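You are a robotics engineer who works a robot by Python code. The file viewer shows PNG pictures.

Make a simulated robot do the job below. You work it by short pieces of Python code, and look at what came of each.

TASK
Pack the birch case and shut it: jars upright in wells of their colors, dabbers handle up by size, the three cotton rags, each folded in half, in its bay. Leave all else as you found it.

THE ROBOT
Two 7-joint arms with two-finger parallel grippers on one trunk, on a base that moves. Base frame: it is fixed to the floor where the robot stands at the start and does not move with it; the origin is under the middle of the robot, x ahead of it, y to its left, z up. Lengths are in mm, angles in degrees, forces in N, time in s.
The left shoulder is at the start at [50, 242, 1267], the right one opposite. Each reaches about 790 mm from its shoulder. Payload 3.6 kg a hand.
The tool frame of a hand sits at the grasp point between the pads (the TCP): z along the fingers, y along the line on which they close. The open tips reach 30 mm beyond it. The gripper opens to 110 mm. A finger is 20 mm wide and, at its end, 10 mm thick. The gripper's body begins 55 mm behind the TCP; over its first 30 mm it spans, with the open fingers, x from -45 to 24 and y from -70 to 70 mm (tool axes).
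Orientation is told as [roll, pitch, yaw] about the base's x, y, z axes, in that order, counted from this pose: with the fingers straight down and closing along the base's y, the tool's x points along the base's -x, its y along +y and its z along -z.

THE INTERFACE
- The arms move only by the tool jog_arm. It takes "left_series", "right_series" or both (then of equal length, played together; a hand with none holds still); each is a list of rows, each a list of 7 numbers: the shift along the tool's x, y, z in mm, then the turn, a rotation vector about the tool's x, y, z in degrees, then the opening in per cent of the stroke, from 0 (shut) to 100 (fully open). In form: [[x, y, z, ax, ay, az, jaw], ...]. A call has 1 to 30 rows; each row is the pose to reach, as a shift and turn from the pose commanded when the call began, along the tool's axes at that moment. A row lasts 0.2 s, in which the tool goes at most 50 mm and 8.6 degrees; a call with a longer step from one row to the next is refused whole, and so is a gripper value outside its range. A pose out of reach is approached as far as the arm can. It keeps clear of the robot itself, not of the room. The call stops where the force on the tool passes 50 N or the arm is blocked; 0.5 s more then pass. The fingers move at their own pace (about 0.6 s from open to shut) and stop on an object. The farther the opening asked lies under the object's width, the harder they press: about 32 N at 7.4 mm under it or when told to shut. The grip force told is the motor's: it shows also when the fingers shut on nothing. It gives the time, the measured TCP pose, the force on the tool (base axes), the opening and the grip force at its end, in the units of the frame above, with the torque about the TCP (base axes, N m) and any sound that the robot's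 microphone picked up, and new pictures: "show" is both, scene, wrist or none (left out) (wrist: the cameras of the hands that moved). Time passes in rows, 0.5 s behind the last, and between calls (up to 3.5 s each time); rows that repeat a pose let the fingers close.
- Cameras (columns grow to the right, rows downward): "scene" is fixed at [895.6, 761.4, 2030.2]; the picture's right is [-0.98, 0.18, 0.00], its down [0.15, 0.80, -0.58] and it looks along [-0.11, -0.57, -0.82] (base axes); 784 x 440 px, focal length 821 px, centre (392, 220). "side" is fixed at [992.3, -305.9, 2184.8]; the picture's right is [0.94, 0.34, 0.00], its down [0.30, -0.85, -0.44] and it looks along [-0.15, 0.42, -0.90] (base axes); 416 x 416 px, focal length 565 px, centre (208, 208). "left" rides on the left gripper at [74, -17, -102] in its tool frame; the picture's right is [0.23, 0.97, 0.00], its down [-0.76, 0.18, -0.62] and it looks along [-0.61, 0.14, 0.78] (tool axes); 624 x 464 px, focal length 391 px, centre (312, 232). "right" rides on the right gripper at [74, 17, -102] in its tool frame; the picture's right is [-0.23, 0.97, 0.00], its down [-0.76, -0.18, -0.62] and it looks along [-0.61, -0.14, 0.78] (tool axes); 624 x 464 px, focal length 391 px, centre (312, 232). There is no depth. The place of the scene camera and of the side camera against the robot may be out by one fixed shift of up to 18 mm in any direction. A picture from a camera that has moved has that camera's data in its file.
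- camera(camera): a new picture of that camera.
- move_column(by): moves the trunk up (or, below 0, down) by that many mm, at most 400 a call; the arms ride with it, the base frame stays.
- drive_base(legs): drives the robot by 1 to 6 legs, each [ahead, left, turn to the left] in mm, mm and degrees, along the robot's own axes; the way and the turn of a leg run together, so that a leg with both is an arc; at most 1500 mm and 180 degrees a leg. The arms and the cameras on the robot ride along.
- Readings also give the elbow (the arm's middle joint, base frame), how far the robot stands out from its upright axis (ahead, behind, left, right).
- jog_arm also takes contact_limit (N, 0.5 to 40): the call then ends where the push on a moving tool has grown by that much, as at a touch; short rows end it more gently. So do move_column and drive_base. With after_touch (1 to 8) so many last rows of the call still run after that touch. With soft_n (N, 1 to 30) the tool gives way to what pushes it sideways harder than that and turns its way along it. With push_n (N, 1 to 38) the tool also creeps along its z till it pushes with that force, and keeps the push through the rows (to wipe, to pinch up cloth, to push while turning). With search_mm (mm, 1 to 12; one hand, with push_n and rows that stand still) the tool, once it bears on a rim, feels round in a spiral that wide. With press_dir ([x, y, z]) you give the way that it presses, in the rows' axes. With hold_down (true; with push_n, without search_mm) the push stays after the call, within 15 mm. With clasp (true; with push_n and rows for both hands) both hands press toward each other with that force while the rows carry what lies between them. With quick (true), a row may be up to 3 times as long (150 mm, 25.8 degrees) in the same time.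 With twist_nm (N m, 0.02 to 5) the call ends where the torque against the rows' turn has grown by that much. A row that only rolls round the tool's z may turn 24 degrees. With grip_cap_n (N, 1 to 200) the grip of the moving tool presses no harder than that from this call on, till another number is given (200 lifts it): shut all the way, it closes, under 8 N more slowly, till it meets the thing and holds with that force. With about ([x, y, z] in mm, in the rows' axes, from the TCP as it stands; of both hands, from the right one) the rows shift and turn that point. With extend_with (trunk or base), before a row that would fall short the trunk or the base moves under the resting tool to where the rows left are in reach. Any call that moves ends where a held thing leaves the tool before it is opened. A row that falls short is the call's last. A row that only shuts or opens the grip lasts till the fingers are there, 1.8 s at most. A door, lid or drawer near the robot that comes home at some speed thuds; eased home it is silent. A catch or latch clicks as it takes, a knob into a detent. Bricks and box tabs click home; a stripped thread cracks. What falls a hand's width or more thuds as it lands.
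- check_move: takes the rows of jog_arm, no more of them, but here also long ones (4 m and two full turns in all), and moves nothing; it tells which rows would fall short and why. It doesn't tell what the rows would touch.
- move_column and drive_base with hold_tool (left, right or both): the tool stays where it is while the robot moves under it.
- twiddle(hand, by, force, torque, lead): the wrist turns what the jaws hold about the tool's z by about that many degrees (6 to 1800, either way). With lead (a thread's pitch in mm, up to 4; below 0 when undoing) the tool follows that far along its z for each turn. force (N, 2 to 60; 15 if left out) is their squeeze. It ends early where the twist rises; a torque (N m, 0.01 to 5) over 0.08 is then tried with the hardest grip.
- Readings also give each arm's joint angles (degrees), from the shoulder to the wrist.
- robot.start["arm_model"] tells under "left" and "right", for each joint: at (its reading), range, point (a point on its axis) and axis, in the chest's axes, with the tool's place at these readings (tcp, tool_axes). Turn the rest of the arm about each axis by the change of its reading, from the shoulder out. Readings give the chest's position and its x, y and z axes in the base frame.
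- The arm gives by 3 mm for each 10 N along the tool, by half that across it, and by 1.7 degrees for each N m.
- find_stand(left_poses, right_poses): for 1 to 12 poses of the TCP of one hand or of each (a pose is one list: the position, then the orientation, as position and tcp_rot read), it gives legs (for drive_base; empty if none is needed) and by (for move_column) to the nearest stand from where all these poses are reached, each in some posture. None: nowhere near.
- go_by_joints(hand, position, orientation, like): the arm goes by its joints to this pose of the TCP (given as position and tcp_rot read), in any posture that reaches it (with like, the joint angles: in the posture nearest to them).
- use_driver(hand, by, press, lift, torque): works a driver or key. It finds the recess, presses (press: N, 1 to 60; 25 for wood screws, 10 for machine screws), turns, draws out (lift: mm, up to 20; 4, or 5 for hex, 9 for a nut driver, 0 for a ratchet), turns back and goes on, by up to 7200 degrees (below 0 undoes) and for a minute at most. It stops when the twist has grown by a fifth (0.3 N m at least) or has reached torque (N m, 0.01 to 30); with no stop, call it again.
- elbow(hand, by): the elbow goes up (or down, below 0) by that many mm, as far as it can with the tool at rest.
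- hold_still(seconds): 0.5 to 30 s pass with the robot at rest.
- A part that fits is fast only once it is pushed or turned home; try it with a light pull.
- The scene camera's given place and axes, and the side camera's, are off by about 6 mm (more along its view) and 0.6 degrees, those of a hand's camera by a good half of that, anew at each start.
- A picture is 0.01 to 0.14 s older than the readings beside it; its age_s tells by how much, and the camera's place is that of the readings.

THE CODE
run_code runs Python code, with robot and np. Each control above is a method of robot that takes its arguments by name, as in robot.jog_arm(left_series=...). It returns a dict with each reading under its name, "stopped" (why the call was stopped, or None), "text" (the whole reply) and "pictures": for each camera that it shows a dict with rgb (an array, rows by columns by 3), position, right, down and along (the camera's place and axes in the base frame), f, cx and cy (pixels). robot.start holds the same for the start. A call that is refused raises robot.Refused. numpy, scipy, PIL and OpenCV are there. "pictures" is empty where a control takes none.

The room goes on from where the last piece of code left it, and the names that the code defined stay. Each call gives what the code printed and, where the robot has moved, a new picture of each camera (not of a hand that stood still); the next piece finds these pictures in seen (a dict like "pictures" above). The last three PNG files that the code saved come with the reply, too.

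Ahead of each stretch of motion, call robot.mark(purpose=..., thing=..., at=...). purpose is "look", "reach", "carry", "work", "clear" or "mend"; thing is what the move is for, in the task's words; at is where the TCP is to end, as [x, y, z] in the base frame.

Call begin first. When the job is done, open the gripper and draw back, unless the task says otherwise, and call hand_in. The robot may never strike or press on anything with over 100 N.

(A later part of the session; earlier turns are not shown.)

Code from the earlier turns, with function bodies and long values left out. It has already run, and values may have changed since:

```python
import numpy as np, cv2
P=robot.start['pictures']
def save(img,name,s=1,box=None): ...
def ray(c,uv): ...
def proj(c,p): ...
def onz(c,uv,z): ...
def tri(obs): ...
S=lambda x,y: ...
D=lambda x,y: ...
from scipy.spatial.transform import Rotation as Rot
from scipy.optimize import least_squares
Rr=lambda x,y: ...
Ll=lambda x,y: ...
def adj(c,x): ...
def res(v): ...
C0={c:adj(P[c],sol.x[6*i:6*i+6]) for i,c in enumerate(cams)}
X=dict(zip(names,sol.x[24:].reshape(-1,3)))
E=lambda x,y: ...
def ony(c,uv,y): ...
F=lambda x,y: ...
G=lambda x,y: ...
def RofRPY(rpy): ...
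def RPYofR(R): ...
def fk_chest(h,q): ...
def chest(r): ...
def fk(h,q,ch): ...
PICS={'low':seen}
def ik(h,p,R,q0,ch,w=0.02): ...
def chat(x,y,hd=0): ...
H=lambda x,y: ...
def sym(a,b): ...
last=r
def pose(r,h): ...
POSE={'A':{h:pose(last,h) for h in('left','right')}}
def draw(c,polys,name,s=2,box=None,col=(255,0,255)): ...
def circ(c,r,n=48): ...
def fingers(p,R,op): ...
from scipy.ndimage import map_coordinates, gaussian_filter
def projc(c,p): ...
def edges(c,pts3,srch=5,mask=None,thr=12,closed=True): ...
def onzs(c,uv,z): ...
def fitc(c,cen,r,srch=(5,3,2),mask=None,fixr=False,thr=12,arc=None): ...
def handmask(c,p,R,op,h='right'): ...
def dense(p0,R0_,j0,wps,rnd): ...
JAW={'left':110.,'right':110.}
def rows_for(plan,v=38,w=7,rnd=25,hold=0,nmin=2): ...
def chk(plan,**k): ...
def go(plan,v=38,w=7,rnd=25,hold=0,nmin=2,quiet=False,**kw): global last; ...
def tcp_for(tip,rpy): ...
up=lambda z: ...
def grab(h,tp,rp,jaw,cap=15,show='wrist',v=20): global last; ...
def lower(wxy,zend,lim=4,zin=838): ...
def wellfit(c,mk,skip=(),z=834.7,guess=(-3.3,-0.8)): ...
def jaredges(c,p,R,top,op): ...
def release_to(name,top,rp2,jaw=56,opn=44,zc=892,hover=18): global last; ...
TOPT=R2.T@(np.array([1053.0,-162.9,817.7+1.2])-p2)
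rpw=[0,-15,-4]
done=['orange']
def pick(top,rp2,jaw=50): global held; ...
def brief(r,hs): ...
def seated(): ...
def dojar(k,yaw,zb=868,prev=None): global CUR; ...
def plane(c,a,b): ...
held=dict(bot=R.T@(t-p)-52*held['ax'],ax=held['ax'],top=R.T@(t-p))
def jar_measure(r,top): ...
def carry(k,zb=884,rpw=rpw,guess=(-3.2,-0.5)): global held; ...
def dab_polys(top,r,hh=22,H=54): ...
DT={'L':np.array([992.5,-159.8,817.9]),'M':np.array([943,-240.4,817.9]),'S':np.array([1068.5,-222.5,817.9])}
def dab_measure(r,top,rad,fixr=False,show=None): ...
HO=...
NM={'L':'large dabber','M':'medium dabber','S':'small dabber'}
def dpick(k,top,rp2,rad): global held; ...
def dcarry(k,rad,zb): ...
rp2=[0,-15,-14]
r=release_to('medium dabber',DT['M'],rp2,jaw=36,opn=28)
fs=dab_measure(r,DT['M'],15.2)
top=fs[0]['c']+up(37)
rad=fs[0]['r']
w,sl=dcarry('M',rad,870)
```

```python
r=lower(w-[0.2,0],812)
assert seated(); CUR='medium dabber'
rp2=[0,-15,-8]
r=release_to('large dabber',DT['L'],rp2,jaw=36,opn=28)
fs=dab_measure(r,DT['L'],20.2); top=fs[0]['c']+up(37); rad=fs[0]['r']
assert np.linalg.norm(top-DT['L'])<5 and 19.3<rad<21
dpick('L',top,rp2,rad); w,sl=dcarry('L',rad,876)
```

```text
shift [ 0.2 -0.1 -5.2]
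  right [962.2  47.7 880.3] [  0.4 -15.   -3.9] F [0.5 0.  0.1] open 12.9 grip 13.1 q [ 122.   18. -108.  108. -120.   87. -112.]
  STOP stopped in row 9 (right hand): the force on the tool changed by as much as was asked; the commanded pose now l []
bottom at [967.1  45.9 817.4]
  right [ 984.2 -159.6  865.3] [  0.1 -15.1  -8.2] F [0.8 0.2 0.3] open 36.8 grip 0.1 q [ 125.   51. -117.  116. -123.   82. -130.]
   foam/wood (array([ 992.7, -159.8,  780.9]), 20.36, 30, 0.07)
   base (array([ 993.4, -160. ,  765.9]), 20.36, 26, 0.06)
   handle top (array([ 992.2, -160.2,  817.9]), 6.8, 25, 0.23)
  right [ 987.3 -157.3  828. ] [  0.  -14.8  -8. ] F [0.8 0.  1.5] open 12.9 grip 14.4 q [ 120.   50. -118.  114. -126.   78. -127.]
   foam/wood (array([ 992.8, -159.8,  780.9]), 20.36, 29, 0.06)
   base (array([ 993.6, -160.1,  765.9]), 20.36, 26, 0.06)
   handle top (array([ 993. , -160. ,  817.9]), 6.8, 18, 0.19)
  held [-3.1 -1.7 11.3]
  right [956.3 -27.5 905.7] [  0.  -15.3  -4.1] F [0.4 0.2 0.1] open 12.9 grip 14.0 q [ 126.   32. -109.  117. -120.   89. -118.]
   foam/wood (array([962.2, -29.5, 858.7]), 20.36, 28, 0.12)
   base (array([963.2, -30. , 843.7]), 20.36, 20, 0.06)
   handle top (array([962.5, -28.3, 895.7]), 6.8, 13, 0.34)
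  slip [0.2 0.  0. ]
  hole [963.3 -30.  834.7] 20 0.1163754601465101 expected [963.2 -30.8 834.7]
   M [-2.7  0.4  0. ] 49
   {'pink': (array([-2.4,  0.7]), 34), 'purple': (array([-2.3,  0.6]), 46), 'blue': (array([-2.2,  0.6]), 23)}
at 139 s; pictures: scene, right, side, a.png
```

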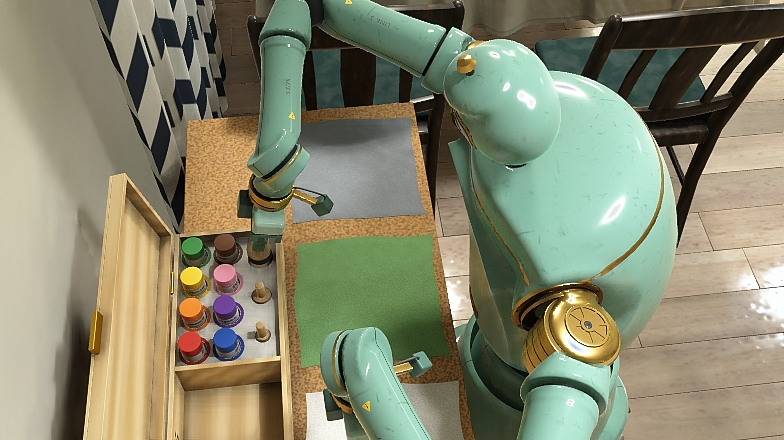

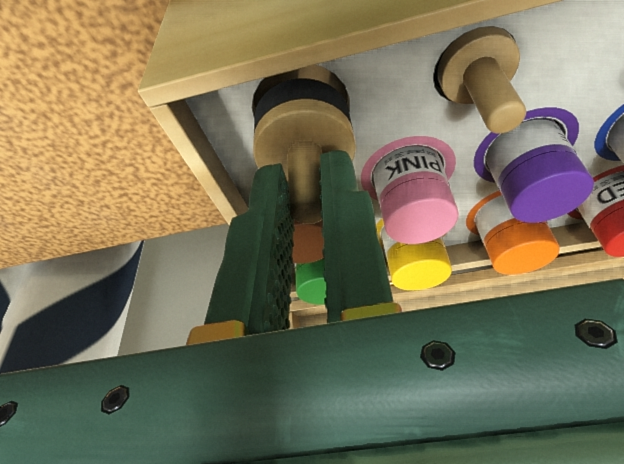

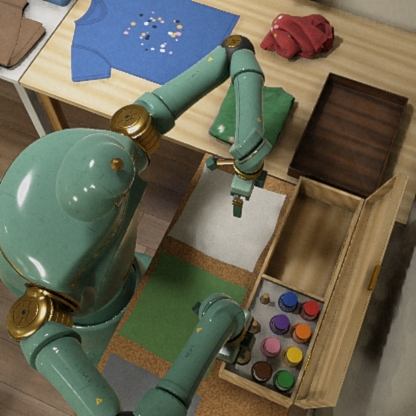

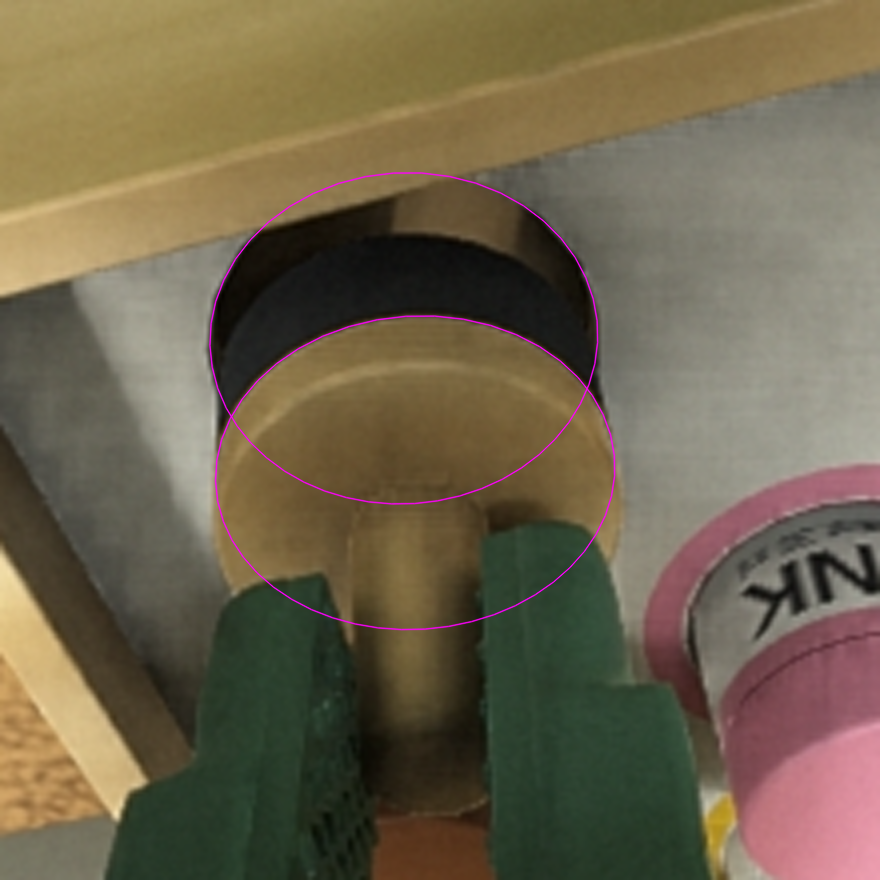

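```python
r=lower(w-[0.2,0],812)
print(last['left_joint angles'],last['left_position'],chest(last))
cl=PICS['A']['left']
for n,uv in(('w++',(417,204)),('g++',(47,103))): print(n,onz(cl,uv,765.5))
for n in X:
    if n[0] in 'gyw' and len(n)==3: print(n,X[n])
print('w++',onz(C0['side'],D(865,261),763.4))
print('bay', [onz(cl,uv,849.5) for uv in((460,293),(450,300),(124,222))])
for n,uv,z in [('in -+',D(930,200),847),('in ++',D(1166,287),847),('in --',D(783,578),847),('in +-',D(1018,672),847)]: print(n,onz(C0['side'],uv,z))
print('floor corner',[ (z,onz(C0['scene'],S(135,1243),z)) for z in(769,772,775)])
```

```text
shift [ 1.1 -0.4 -5.6]
  right [957.2 -28.7 880.1] [  0.1 -14.8  -4.1] F [0.4 0.3 0.2] open 12.9 grip 13.9 q [ 123.   32. -110.  117. -122.   87. -116.]
  STOP stopped in row 9 (right hand): the force on the tool changed by as much as was asked; the commanded pose now l []
bottom at [962.9 -30.7 818. ]
[119.9, 63.9, -90.6, 134.6, 140.6, -115.0, 109.4] [848.4, 333.6, 942.6] (array([ 548.1,   88.2, 1070.6]), array([[ 1. ,  0. ,  0.3],
       [-0. ,  1. , -0. ],
       [-0.3,  0. ,  1. ]]))
w++ [941.9 447.9 765.5]
g++ [920.  152.9 765.5]
g+- [902.2 -93.4 763.5]
g-- [651.9 -70.1 763.6]
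g-+ [672.3 178.8 763.4]
g++ [922.8 155.6 763.4]
y++ [ 903.  -140.8  763.9]
y-+ [ 653.3 -117.1  763. ]
w+- [921.8 200.9 763.4]
w-- [670.8 224.7 763.4]
y+- [ 881.7 -388.7  763.1]
y-- [ 632.9 -363.8  763.4]
w-+ [689.7 474.3 763.2]
w++ [941.7 452.2 763.4]
bay [array([957.4, 469.5, 849.5]), array([966.2, 465.8, 849.5]), array([945.8, 235.4, 849.5])]
in -+ [972.7 466.8 847. ]
in ++ [1137.2  455.7  847. ]
in -- [958.7 177.3 847. ]
in +- [1111.7  167.8  847. ]
floor corner [(769, array([1117.4,  162.8,  769. ])), (772, array([1116.8,  164.3,  772. ])), (775, array([1116.3,  165.7,  775. ]))]
at 141 s; pictures: scene, right, side
```

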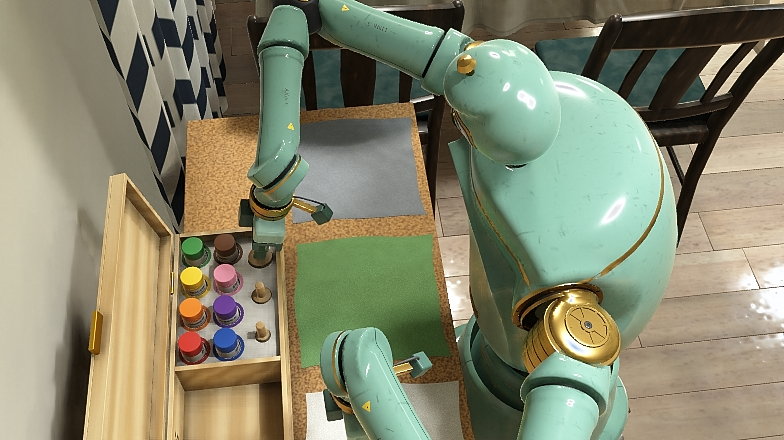

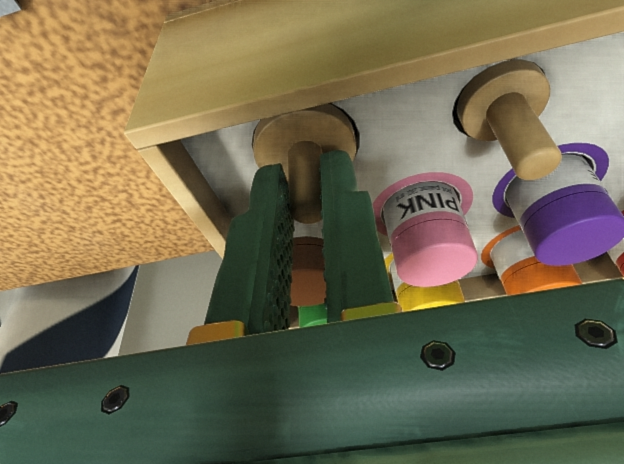

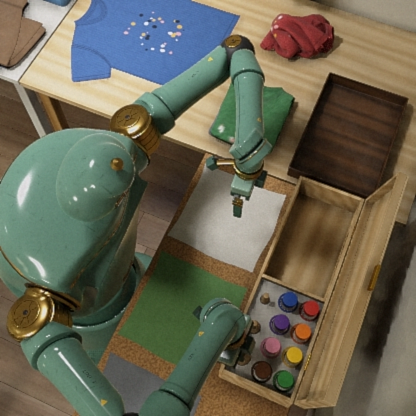

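```python
X['w++']=onz(C0['side'],D(865,261),763.4)
def outline(n,cams,z=763.4):
    cs=[X[n+k] for k in('--','+-','++','-+')]; out=[]
    for i in range(4):
        t=np.linspace(0.02,0.98,33)[:,None]; pl=cs[i]*(1-t)+cs[(i+1)%4]*t; pl[:,2]=z; g=[]
        for cn,sr in cams:
            e,idx=edges(C0[cn],pl,sr,closed=False,thr=20)
            if len(e): g.append(onzs(C0[cn],e,z))
        out.append(np.vstack(g))
    return out
RAG={}
for n,cams in(('y',[('scene',7)]),('g',[('scene',7)]),('w',[('side',4.5)])):
    cs=np.array([X[n+k] for k in('--','+-','++','-+')]); cen=cs.mean(0)
    uu=(cs[1]-cs[0]+cs[2]-cs[3]); vv=(cs[3]-cs[0]+cs[2]-cs[1]); hd=(np.arctan2(uu[1],uu[0])+np.arctan2(vv[1],vv[0])-np.pi/2)/2
    u=np.array([np.cos(hd),np.sin(hd),0]);v=np.array([-u[1],u[0],0])
    o=outline(n,cams); L=[np.c_[(g-cen)@u,(g-cen)@v] for g in o]
    def rf(a,b):
        s=least_squares(lambda k:np.polyval(k,a/125)-b,np.r_[np.zeros(5),np.median(b)],loss='cauchy',f_scale=0.7); return lambda q:np.polyval(s.x,np.array(q)/125)
    far=rf(L[1][:,1],L[1][:,0]);near=rf(L[3][:,1],L[3][:,0]);rt=rf(L[0][:,0],L[0][:,1]);lf=rf(L[2][:,0],L[2][:,1])
    q=[-115,-90,-45,0,45,90,115]
    print(n,cen,np.degrees(hd).round(1),'\n far',far(q),'\n near',near(q),'\n right',rt(q),'\n left',lf(q))
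    RAG[n]=dict(cen=cen,hd=np.degrees(hd),u=u,v=v,far=far,near=near,rt=rt,lf=lf,o=o)
def Rrag(h,hd,lean=8,back=0):
    R=RofRPY([0,lean,-90 if h=='right' else 90])
    return Rot.from_euler('z',hd,degrees=True).as_matrix()@Rot.from_euler('y',-back,degrees=True).as_matrix()@R
def pinch_pts(n,half=90):
    g=RAG[n]; vm=(g['rt'](0)+g['lf'](0))/2
    return {h:g['cen']+g['v']*(vm+s*half)+g['u']*(g['far'](vm+s*half)+g['near'](vm+s*half))/2 for h,s in(('right',-1),('left',1))}
BH=-3.7; BU=np.array([np.cos(np.radians(BH)),np.sin(np.radians(BH)),0]); BV=np.array([-BU[1],BU[0],0]); BC=np.array([1041.,316,0])
Q={h:np.array(last[h+'_joint angles']) for h in('left','right')}
def test(name,base,tips,hd,back=0,lean=8):
    ch=chat(*base)
    for h in('right','left'):
        R=Rrag(h,hd,lean,back); q0=Q[h].copy(); q0[6]+=90*(1 if h=='right' else -1)
        q,e,ea=ik(h,tips[h]-30*R[:,2],R,q0,ch); Ps=fk(h,q,ch)[2]
        print(name,h,q.round(),round(e,1),'elbow',Ps[3].round(),'d',np.linalg.norm(Ps[5]-Ps[1]).round())
bay=lambda du,z,half=90:{h:BC+BU*du+BV*s*half+up(z) for h,s in(('right',-1),('left',1))}
test('gray',(440,0),pinch_pts('y'),-5)
for n in 'gw': test(n,(460,165),pinch_pts(n),-5)
test('bay hi',(460,165),bay(50,985),BH,15);test('bay touch',(460,165),bay(65,885),BH,15);test('bay end',(460,165),bay(-45,785),BH,0)
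```

```text
y [ 767.7 -252.6  763.4] -5.2 
 far [127.6 125.6 130.6 133.8 130.6 125.5 125.9] 
 near [-134.7 -134.9 -136.5 -137.4 -138.6 -137.8 -132.5] 
 right [-124.1 -124.3 -127.3 -130.8 -130.5 -126.2 -125.1] 
 left [126.6 125.6 123.  121.9 121.7 121.5 121.6]
g [787.3  42.7 763.5] -5.0 
 far [126.3 125.8 130.6 134.  131.  126.2 128.7] 
 near [-126.  -122.  -129.6 -136.9 -136.6 -130.9 -126.5] 
 right [-124.9 -123.5 -126.8 -131.1 -131.2 -127.  -126. ] 
 left [127.5 124.9 125.7 124.7 121.4 120.7 123. ]
w [806.  338.  763.4] -4.8 
 far [126.6 125.9 131.1 134.3 131.8 127.1 127. ] 
 near [-127.6 -133.8 -136.6 -137.4 -138.5 -139.  -139.4] 
 right [-124.3 -124.1 -127.1 -131.4 -131.9 -127.9 -127.3] 
 left [125.2 123.4 123.9 122.4 119.3 119.8 123.6]
gray right [ 109.   99. -114.  142. -126.   85.  -67.] 0.6 elbow [ 534. -554. 1050.] d 252.0
gray left [ 139.  -21. -129.  100.  149.  -33.  170.] 41.8 elbow [ 805.  109. 1202.] d 430.0
g right [ 111.   64. -119.  142. -126.   77.  -28.] 25.4 elbow [ 737. -346. 1064.] d 252.0
g left [ 152.  -21. -139.  122.  143.  -12.  170.] 9.0 elbow [ 790.  277. 1253.] d 342.0
w right [ 102.    1. -103.  115. -129.   87.    7.] 0.0 elbow [ 889.  -53. 1037.] d 370.0
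w left [ 136.   70. -145.  141.   99.  -68.  170.] 4.6 elbow [ 696.  694. 1105.] d 257.0
bay hi right [ 127.   -0.  -98.   63. -107.   95.  -53.] 0.0 elbow [ 870.  -46. 1171.] d 542.0
bay hi left [ 138.   41. -117.   84.  138.  -85.  148.] 0.0 elbow [ 798.  591. 1189.] d 484.0
bay touch right [ 116.   -0. -101.   64. -111.   85.  -47.] 0.0 elbow [ 885.  -48. 1115.] d 539.0
bay touch left [ 123.   42. -111.   85.  123.  -77.  147.] 0.0 elbow [ 819.  596. 1127.] d 482.0
bay end right [ 106.    4. -102.   80. -110.   83.  -35.] 0.0 elbow [ 891.  -68. 1060.] d 498.0
bay end left [ 116.   49. -116.  100.  122.  -78.  154.] 0.0 elbow [ 801.  625. 1093.] d 432.0
at 141 s; pictures: none, as the robot has not moved
```

```python
def Rrag(h,hd,lean=0,back=0):
    R=RofRPY([0,lean,-90])
    return Rot.from_euler('z',hd,degrees=True).as_matrix()@Rot.from_euler('y',-back,degrees=True).as_matrix()@R
def chat2(x,y,hd,dz):
    t=dz/199.4; tilt=15.85-10.98*t
    Rz=Rot.from_euler('z',hd,degrees=True).as_matrix()
    return Rz@np.array([98.7-67.7*t,0,1068.7+dz])+[x,y,0],Rz@Rot.from_euler('y',tilt,degrees=True).as_matrix()
def test(name,base,tips,hd,back=0,lean=0):
    ch=chat2(*base); s=name.ljust(9)
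    for h in('right','left'):
        R=Rrag(h,hd,lean,back); q0=Q[h].copy(); q0[6]+=90*(1 if h=='right' else -1)
        q,e,ea=ik(h,tips[h]-30*R[:,2],R,q0,ch); Ps=fk(h,q,ch)[2]
        s+=' | %s e%.0f el%s'%(q.round().astype(int),e,Ps[3].round().astype(int))
    print(s)
for dz,bx,hd in((130,490,0),(160,495,5)):
    print(dz)
    test('gray',(bx-30,-30,0,dz),pinch_pts('y'),-5)
    test('gray up',(bx-30,-30,0,dz),{h:p+up(200) for h,p in pinch_pts('y').items()},-5)
    B=(bx,170,hd,dz)
    for n in 'gw': test(n,B,pinch_pts(n),-5); test(n+' up',B,{h:p+up(200) for h,p in pinch_pts(n).items()},-5)
    test('bay hi',B,bay(50,985),BH,15);test('bay touch',B,bay(65,885),BH,15);test('bay end',B,bay(-45,785),BH,0)
draw(C0['scene']|{'rgb':P['scene']['rgb']},[p[None] for n in 'yg' for g in RAG[n]['o'] for p in g]+[p[None] for n in 'yg' for p in pinch_pts(n).values()],'a.png',4,(275,105,465,380))
```

```text
130
gray      | [  96   68 -137  128 -144   63  -28] e0 el[ 670 -553 1167] | [  74  -14 -108   81   94  -91   34] e0 el[ 799  110 1064]
gray up   | [ 121   84 -117  142 -123  104  -60] e13 el[ 594 -579 1207] | [104 -13 -96  96 125 -98  43] e0 el[ 830  113 1222]
g         | [  89   49 -130  131 -150   72  -10] e0 el[ 778 -294 1140] | [  72    4 -106  103   89  -96   39] e0 el[ 840  408 1048]
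g up      | [ 120   57 -117  142 -114   91  -31] e23 el[ 747 -320 1253] | [104   4 -96 117 122 -99  48] e0 el[ 876  404 1221]
w         | [  82   -6 -116   96 -133   81    1] e0 el[ 855  -15 1097] | [  74   60 -109  126   76  -79    3] e0 el[ 722  669 1112]
w up      | [ 108   -3 -100  110 -112   92   -1] e0 el[ 870  -28 1244] | [ 110   68 -106  142  120 -101   10] e5 el[ 706  690 1216]
bay hi    | [ 108   -6 -107   59 -113   88  -47] e0 el[ 868  -11 1238] | [ 99  41 -90  87 108 -95 -18] e0 el[ 819  593 1197]
bay touch | [  96  -10 -109   47 -116   79  -48] e0 el[ 865    9 1171] | [ 90  37 -95  79  98 -80 -25] e0 el[ 828  575 1155]
bay end   | [  86   -8 -111   57 -114   80  -42] e0 el[ 859   -4 1117] | [ 81  41 -98  86 100 -82 -21] e0 el[ 806  592 1112]
160
gray      | [  89   64 -136  123 -145   58  -25] e0 el[ 681 -542 1183] | [  69  -15 -110   76   91  -87   29] e0 el[ 784  106 1080]
gray up   | [ 118   83 -123  142 -127   97  -55] e7 el[ 594 -578 1234] | [ 98 -13 -99  94 120 -97  42] e0 el[ 826  114 1227]
g         | [  82   53 -131  128 -155   68   -6] e0 el[ 792 -284 1154] | [  68   -1 -108   93   86  -91   30] e0 el[ 806  407 1066]
g up      | [ 114   63 -121  142 -121   89  -29] e32 el[ 763 -317 1259] | [ 97  -1 -98 112 117 -99  43] e0 el[ 851  410 1222]
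w         | [  77   -1 -117   95 -137   79    4] e0 el[ 863   -8 1107] | [  70   51 -108  117   76  -77   -2] e0 el[ 705  658 1119]
w up      | [ 103    2 -103  113 -116   90    4] e0 el[ 888  -20 1254] | [  95   60  -98  137  114 -102    9] e0 el[ 693  688 1216]
bay hi    | [ 105    2 -109   66 -115   85  -41] e0 el[ 888  -19 1258] | [ 95  31 -92  78 106 -89 -24] e0 el[ 806  576 1214]
bay touch | [  92   -3 -111   53 -118   76  -42] e0 el[ 883    3 1190] | [ 87  26 -97  67  98 -75 -32] e0 el[ 815  550 1170]
bay end   | [  81   -2 -111   59 -115   76  -38] e0 el[ 871   -2 1132] | [ 77  30 -99  74 100 -79 -28] e0 el[ 791  568 1124]
at 141 s; pictures: a.png
```

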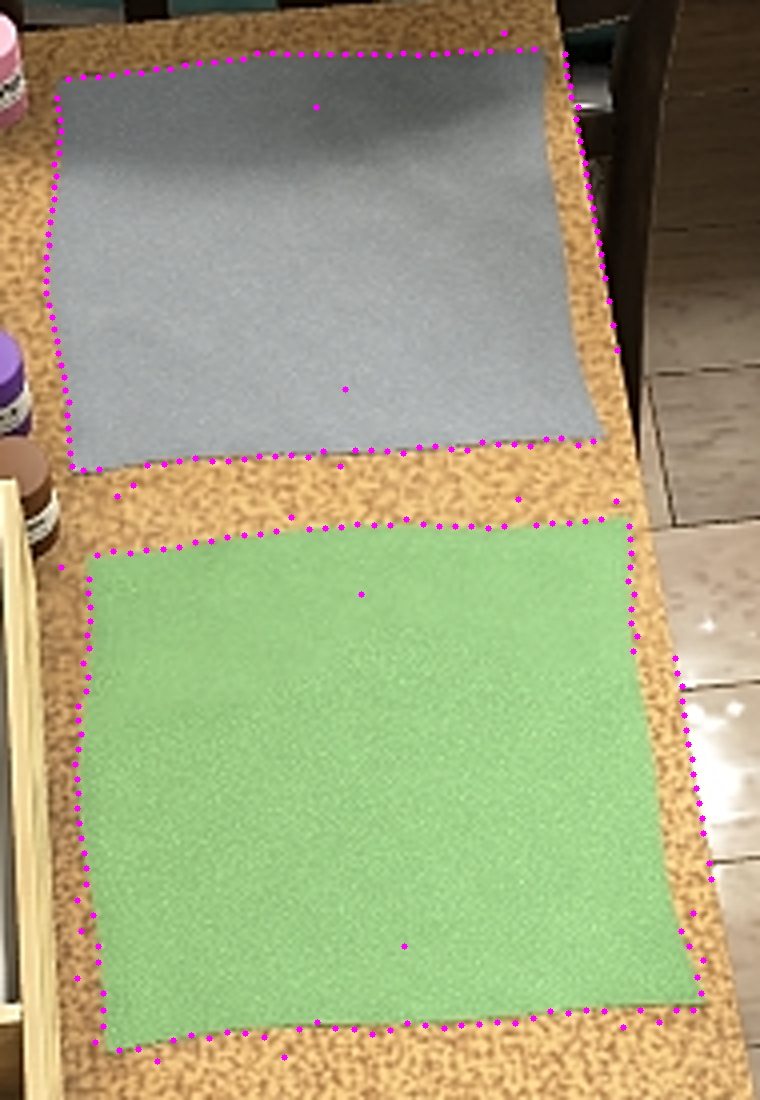

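```python
def ragmask(img,n):
    a=gaussian_filter(img.astype(float),(0.8,0.8,0)); R_,G_,B_=a[...,0],a[...,1],a[...,2]; s=R_+G_+B_+30
    return (G_-R_)/s if n=='g' else (B_-R_)/s
def outline2(n,c,rgb,z=763.4,rng=9):
    cs=[X[n+k].copy() for k in('--','+-','++','-+')]; cen=np.mean(cs,0); m=ragmask(rgb,n); out=[]
    for i in range(4):
        g=[]; e=cs[(i+1)%4]-cs[i]; nn=np.array([e[1],-e[0],0])/np.linalg.norm(e[:2])
        for t in np.linspace(0.03,0.97,33):
            s=np.arange(-20,rng+4,0.25); pl=(cs[i]+e*t)[None]+s[:,None]*nn; pl[:,2]=z; uv=projc(c,pl)
            pr=map_coordinates(m,[uv[:,1],uv[:,0]],order=1); a=pr[:12].mean(); b=pr.min(); j=np.argmax(pr<(a+b)/2)
            g.append(pl[j])
        out.append(np.array(g))
    return out
for n,cn in(('y','scene'),('g','scene'),('w','side')):
    g=RAG[n]; o=outline2(n,C0[cn],P[cn]['rgb']); L=[np.c_[(a-g['cen'])@g['u'],(a-g['cen'])@g['v']] for a in o]
    g.update(far=rf(L[1][:,1],L[1][:,0]),near=rf(L[3][:,1],L[3][:,0]),rt=rf(L[0][:,0],L[0][:,1]),lf=rf(L[2][:,0],L[2][:,1]),o=o)
    print(n,'\n far',g['far'](q:=[-115,-90,-45,0,45,90,115]),'\n near',g['near'](q),'\n right',g['rt'](q),'\n left',g['lf'](q)); print(pinch_pts(n))
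for bx,by in((430,-30),(440,-20)):
    test('gray',(bx,by,0,130),pinch_pts('y'),-5)
    test('gray up',(bx,by,0,130),{h:p+up(150) for h,p in pinch_pts('y').items()},-5)
```

```text
y 
 far [127.8 126.  130.6 133.8 131.  126.4 127. ] 
 near [-124.7 -121.1 -119.6 -120.  -119.5 -120.9 -126.1] 
 right [-124.4 -124.8 -127.5 -130.8 -130.8 -126.9 -125.9] 
 left [125.4 123.9 124.3 123.2 120.6 120.6 123.7]
{'right': array([ 761.4, -346.2,  763.4]), 'left': array([ 778.6, -167. ,  763.4])}
g 
 far [127.2 125.7 130.7 133.8 130.9 126.5 127.2] 
 near [-125.6 -121.6 -119.5 -119.7 -119.1 -120.4 -126.2] 
 right [-125.  -123.6 -127.  -131.4 -131.3 -127.1 -126.4] 
 left [125.2 123.6 124.1 122.8 119.9 120.2 123.5]
{'right': array([780.8, -51.4, 763.5]), 'left': array([798.2, 127.8, 763.5])}
w 
 far [128.5 127.5 132.5 135.1 132.6 128.8 128.8] 
 near [-126.8 -123.  -120.8 -121.2 -120.7 -121.4 -126.8] 
 right [-125.7 -125.6 -128.8 -132.6 -132.8 -129.3 -128.6] 
 left [126.7 124.9 125.4 123.9 121.  121.4 125.1]
{'right': array([800. , 243.9, 763.4]), 'left': array([817.2, 423. , 763.4])}
gray      | [  97   64 -135  122 -137   62  -33] e0 el[ 659 -543 1170] | [  75  -14 -107   74   96  -88   25] e0 el[ 772  109 1072]
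gray up   | [ 119   77 -127  137 -126   89  -52] e0 el[ 597 -571 1212] | [ 96 -12 -99  88 117 -98  36] e0 el[ 802  118 1176]
gray      | [  97   66 -136  123 -138   61  -34] e0 el[ 656 -540 1171] | [  75  -16 -108   73   97  -88   26] e0 el[ 778  109 1071]
gray up   | [ 118   81 -126  138 -128   92  -55] e0 el[ 587 -566 1204] | [ 96 -14 -99  87 118 -98  37] e0 el[ 809  117 1177]
at 141 s; pictures: none, as the robot has not moved
```

```python
assert seated()
p,R=pose(last,'right')
robot.mark(purpose='clear',thing='large dabber',at=list(p+up(160)))
last=robot.jog_arm(right_series=[[0,0,0,0,0,0,34/1.1]]); JAW['right']=34
go({'right':[(p+up(30),R,40)]})
last=robot.move_column(by=130); brief(last,['right','left']); print(chest(last),last['robot x, y, heading'])
```

```text
right [956.5 -28.1 910.7] [  0.1 -14.7  -4.1] F [0.5 0.2 0.3] open 39.8 grip 0.1 q [ 127.   32. -108.  116. -118.   89. -119.]
  right [ 957.7  -28.6 1039.5] [  0.  -14.5  -4.1] F [0.5 0.3 0.4] open 39.8 grip 0.1 q [ 120.   28. -113.  105. -113.   84. -125.]
  left [ 849.3  333.7 1071.6] [-0.2 -0.4 -0.2] F [ 0.6  0.  -0.2] open 109.9 grip 0.0 q [ 116.   59.  -98.  124.  137. -110.  100.]
(array([ 500.3,   88.6, 1199.6]), array([[ 1. ,  0. ,  0.1],
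       [-0. ,  1. , -0. ],
       [-0.1, -0. ,  1. ]])) [448.3, 91.9, -0.4]
at 145 s; pictures: scene, right, left, side
```

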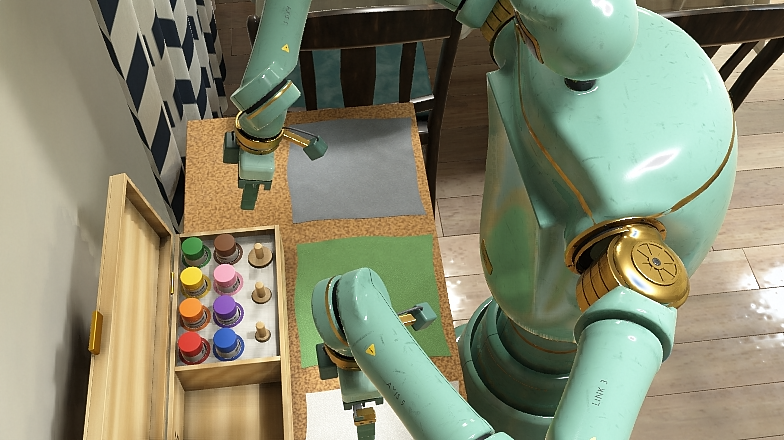

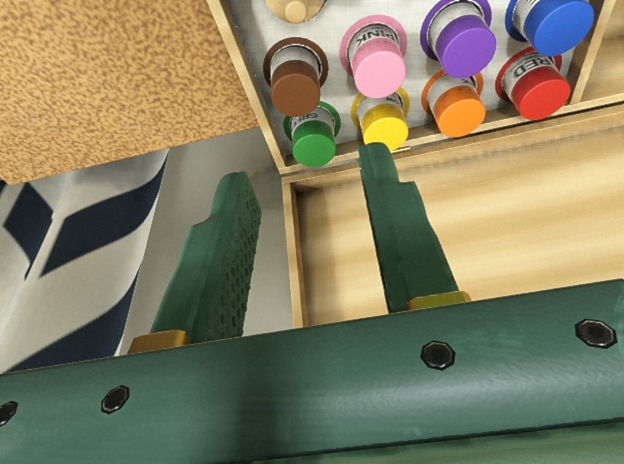

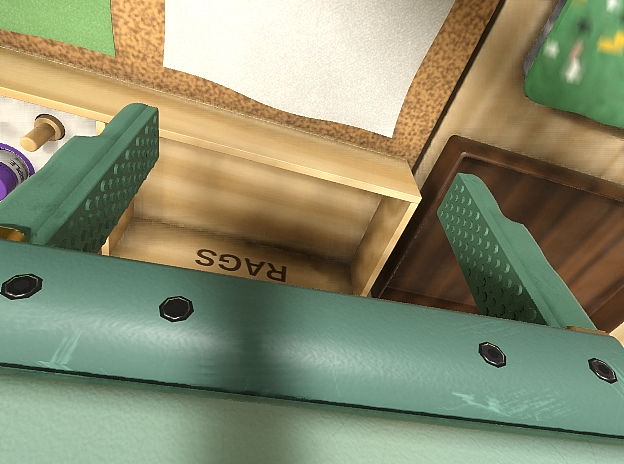

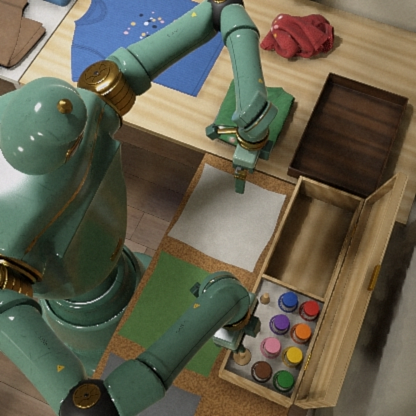

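```python
PICS['hi']=seen
pp=pinch_pts('y')
robot.mark(purpose='reach',thing='gray rag',at=list(pp['right']+up(32)))
last=robot.drive_base(legs=[[0,-125,0]]); brief(last,['right','left']); print(chest(last),last['robot x, y, heading'])
HS=('right','left')
def hover_plan(n,zt=790,jaw=42):
    pp=pinch_pts(n); plan={}
    for h in HS:
        R=Rrag(h,RAG[n]['hd']); t=pp[h]*[1,1,0]+up(zt+30)
        plan[h]=[(t+up(70),R,jaw),(t,R,jaw)]
    return plan
plan=hover_plan('y'); chk(plan,rnd=50); print(len(rows_for(plan,rnd=50)['left_series']))
```

```text
right [ 956.8 -149.1 1040.9] [  0.  -14.6  -4. ] F [0.5 0.5 0.3] open 39.8 grip 0.1 q [ 120.   28. -113.  105. -113.   84. -125.]
  left [ 848.2  212.6 1072.1] [-0.2 -0.5 -0.1] F [ 0.2 -0.2 -0.3] open 109.9 grip 0.1 q [ 116.   59.  -98.  124.  137. -110.  100.]
(array([ 499.4,  -32.1, 1199.8]), array([[ 1. ,  0. ,  0.1],
       [-0. ,  1. ,  0. ],
       [-0.1, -0. ,  1. ]])) [449.8, -34.8, -0.6]
every row is in reach
18
at 147 s; pictures: scene, right, left, side
```

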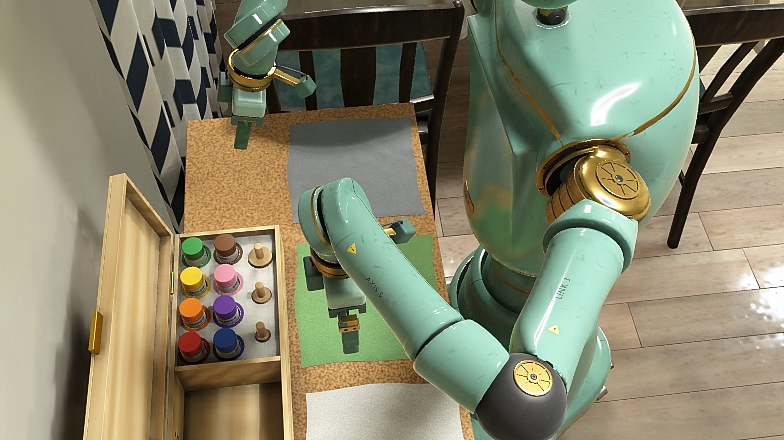

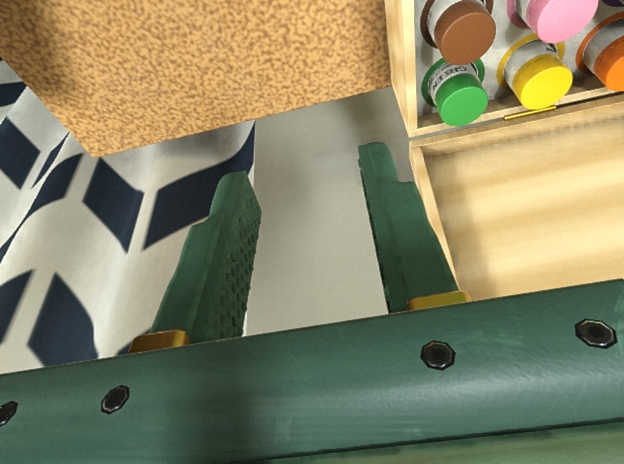

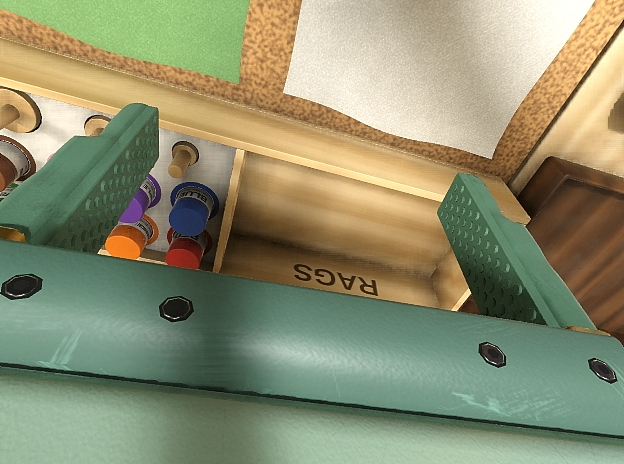

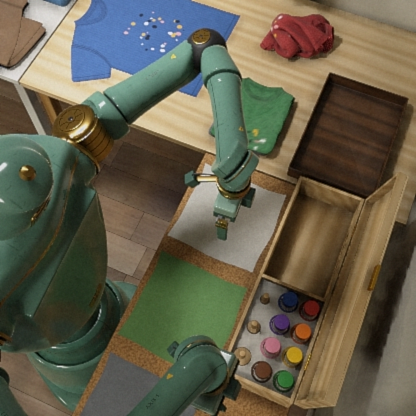

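```python
plan=hover_plan('y',zt=812); plan={h:[(w[0][0]-up(25),)+w[0][1:],w[1]] for h,w in plan.items()}
r=go(plan,rnd=50,show='wrist'); PICS['y1']=r['pictures']; POSE['y1']={h:pose(r,h) for h in HS}
print(r['left_elbow'],r['right_elbow'])
for h in HS:
    pl=[o+up(2.3) for o in RAG['y']['o']]+[(p+up(2.3))[None] for p in pinch_pts('y').values()]+fingers(*pose(r,h),r[h+'_opening'])
    c=r['pictures'][h]; pl=[a[((a-c['position'])@c['along'])>20] for a in pl]
    draw(c,[a for a in pl if len(a)],h+'.png',1.5,(0,0,624,370))
```

```text
right [ 761.4 -347.4  841.6] [  0.   -0.1 -95.1] F [0.6 0.2 0.5] open 43.0 grip 0.0 q [  93.   72. -123.  131. -139.   75.  -40.]
  left [ 778.3 -167.7  841.8] [ -0.1   0.  -95. ] F [ 0.  -0.1 -0.1] open 42.1 grip 0.0 q [  73.  -11.  -98.   84.   98. -102.   35.]
[791.2, 118.8, 1069.0] [633.2, -565.0, 1171.9]
at 151 s; pictures: scene, right, left, side, right.png, left.png
```

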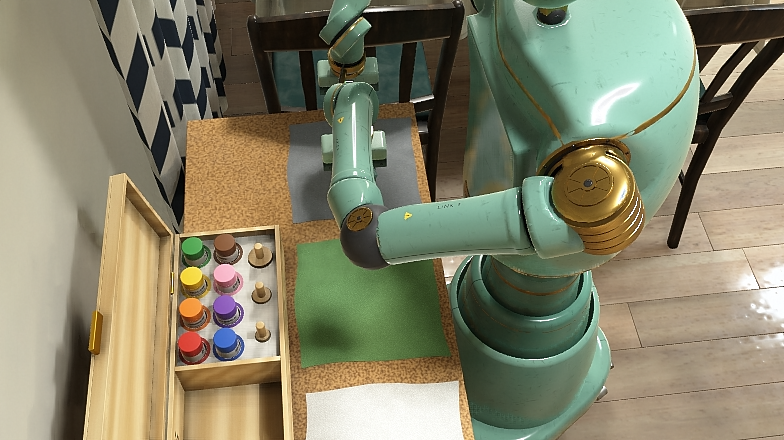

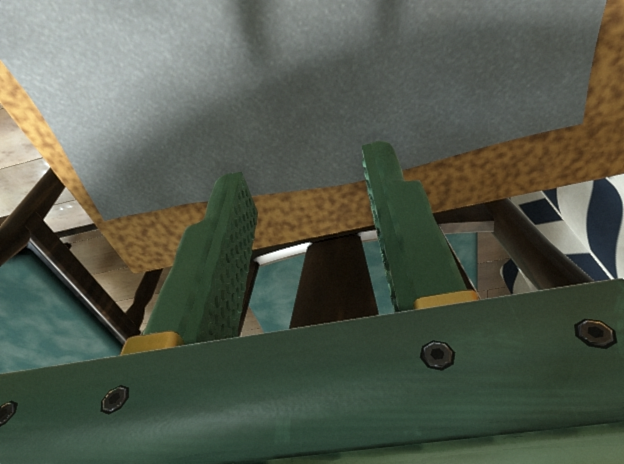

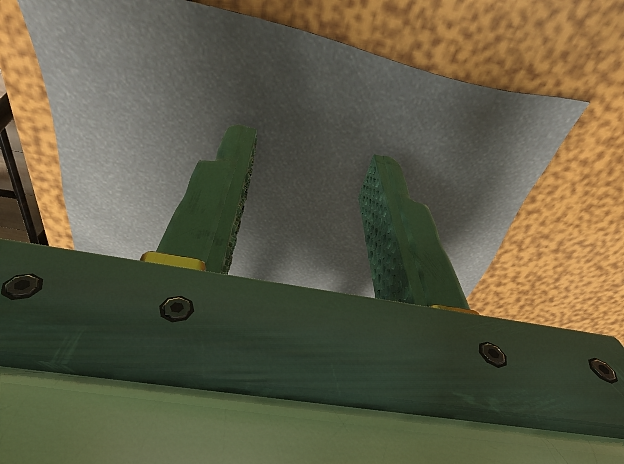

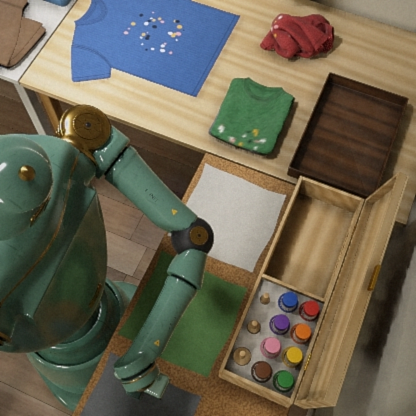

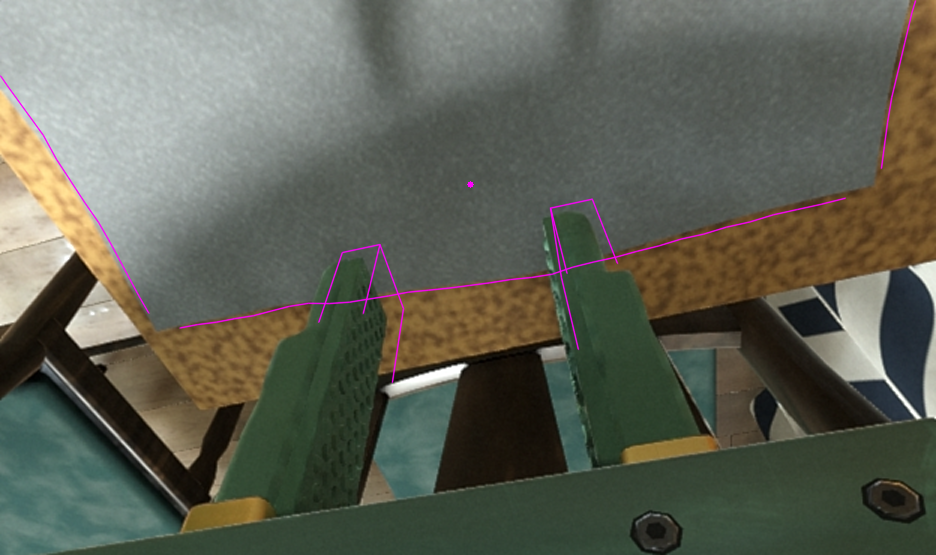

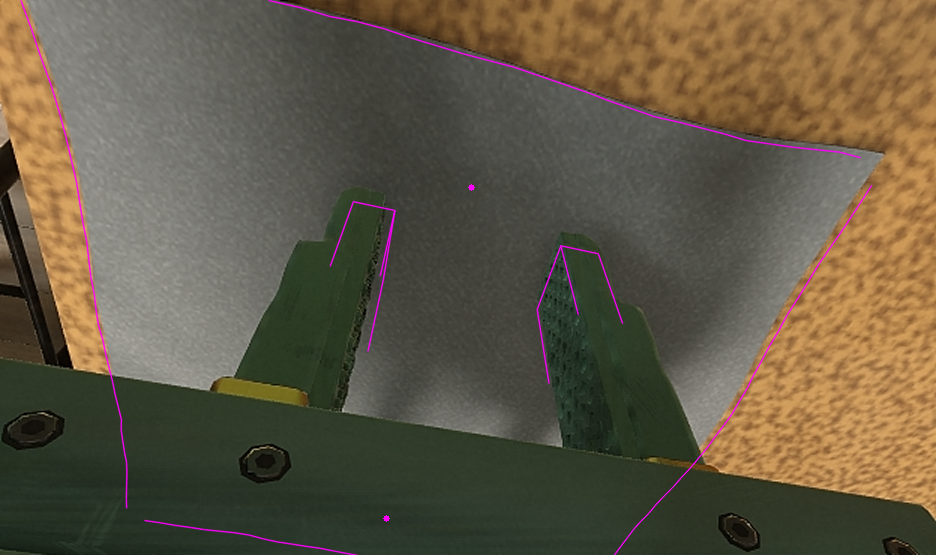

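```python
pp=pinch_pts('y')
r=go({h:[(pp[h]*[1,1,0]+up(804),Rrag(h,RAG['y']['hd']),42)] for h in HS},v=20)
robot.mark(purpose='work',thing='gray rag',at=list(pp['right']+up(31)))
rows=[[0,0,0,0,0,0,42/1.1]]*6
last=robot.jog_arm(left_series=rows,right_series=rows,push_n=5,grip_cap_n=200,show='wrist'); brief(last,HS)
```

```text
right [ 761.  -345.9  803.9] [  0.   -0.1 -95.1] F [0.4 0.3 0.4] open 43.0 grip 0.2 q [  87.   69. -124.  126. -142.   69.  -36.]
  left [ 778.2 -167.2  804.4] [ -0.2   0.  -95.5] F [ 0.  -0.3 -0.3] open 42.1 grip 0.0 q [  69.  -12. -100.   79.   93.  -98.   30.]
  right [ 760.9 -345.8  796.2] [  0.   -0.1 -95.1] F [0.5 0.1 0.1] open 43.0 grip 0.0 q [  86.   68. -123.  125. -142.   68.  -36.]
  left [ 778.7 -166.6  793.4] [ -0.1   0.  -95.5] F [ 0.3 -0.3  0.1] open 42.1 grip 0.2 q [  68.  -12. -100.   78.   91.  -97.   29.]
at 154 s; pictures: scene, right, left, side
```

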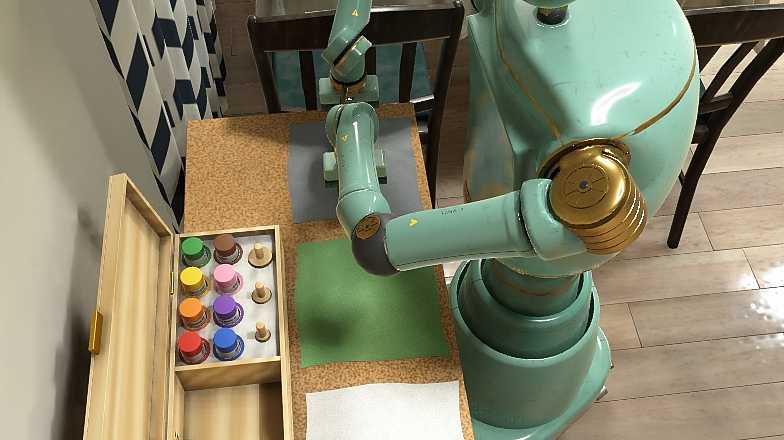

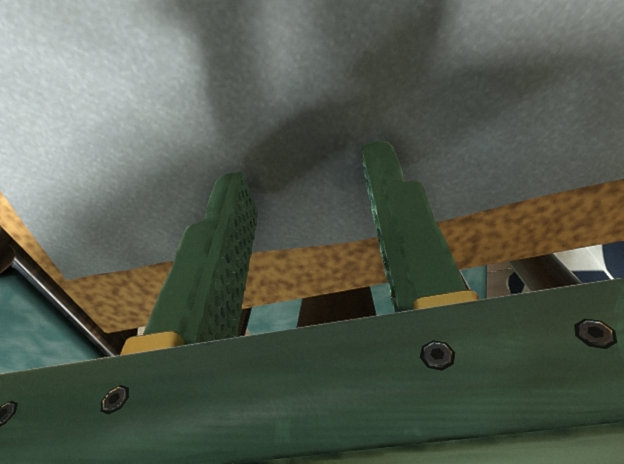

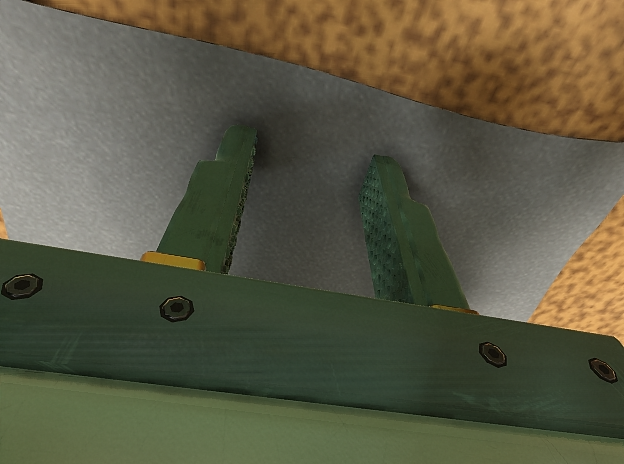

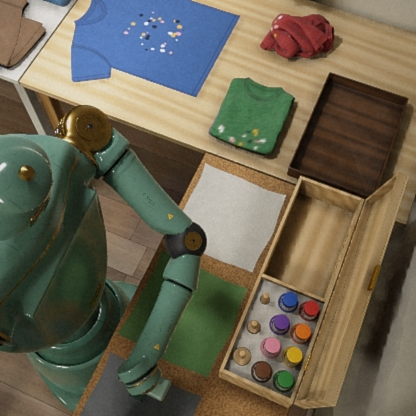

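```python
rows=[[0,0,0,0,0,0,j/1.1] for j in(42,42,42,42,42,30,18,6,0,0,0)]
last=robot.jog_arm(left_series=rows,right_series=rows,push_n=5,show='wrist'); JAW.update(left=0,right=0); print(last['text'][:0]); brief(last,HS)
```

```text
right [ 761.4 -345.2  791.8] [  0.1   0.1 -95.3] F [-0.4 -0.4  4.5] open 2.1 grip 30.4 q [  85.   68. -123.  124. -142.   67.  -35.]
  left [ 778.7 -167.   793. ] [  0.   -0.1 -95.4] F [0.5 0.6 3.5] open 2.1 grip 31.3 q [  68.  -12. -100.   78.   91.  -97.   29.]
at 158 s; pictures: scene, right, left, side
```

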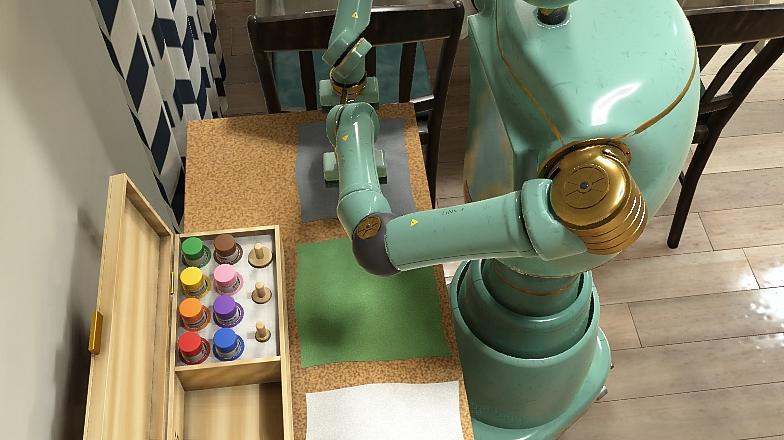

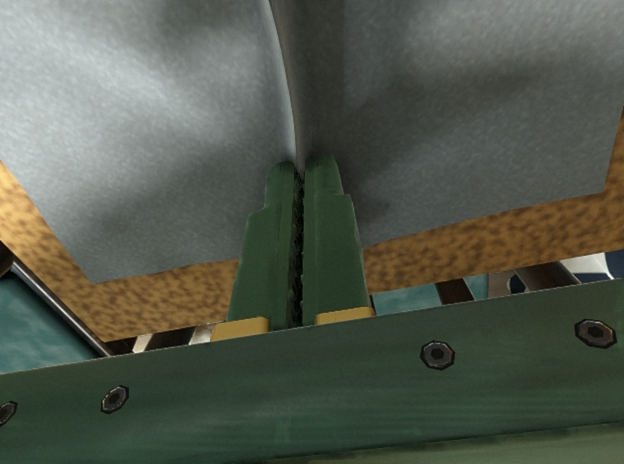

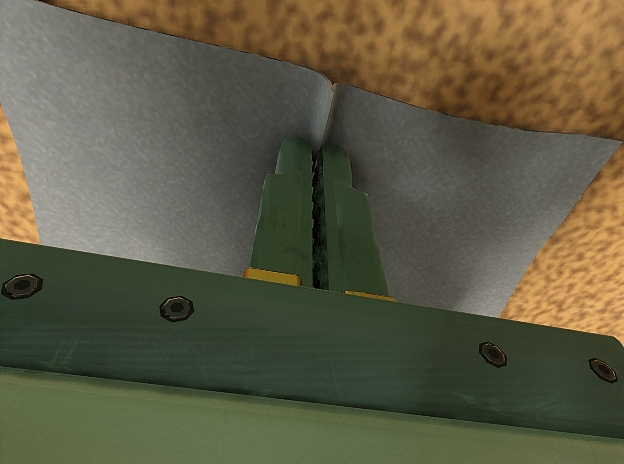

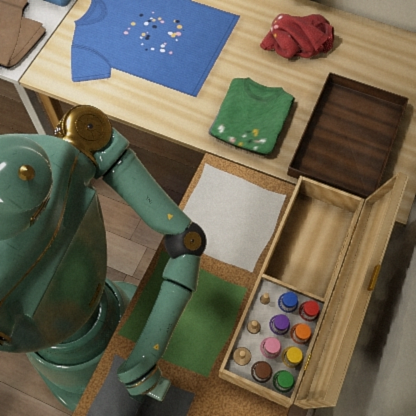

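```python
def both(d,R=None):
    return {h:[(pose(last,h)[0]+np.array(d,float),pose(last,h)[1] if R is None else R,0)] for h in HS}
plan=both([0,0,150]); t=chk(plan,v=22)
assert 'every row' in t
robot.mark(purpose='work',thing='gray rag',at=list(plan['right'][0][0]))
r=go(plan,v=22,show='wrist')
```

```text
every row is in reach
  right [ 760.7 -345.6  940. ] [  0.2   0.  -95.3] F [0.3 0.4 0.2] open 2.1 grip 30.2 q [ 104.   80. -113.  140. -131.   94.  -52.]
  left [ 778.3 -167.1  941.7] [ -0.1  -0.2 -95.4] F [ 0.5  0.1 -0.6] open 2.1 grip 31.4 q [  87.  -11.  -93.   92.  114. -109.   42.]
at 160 s; pictures: scene, right, left, side
```

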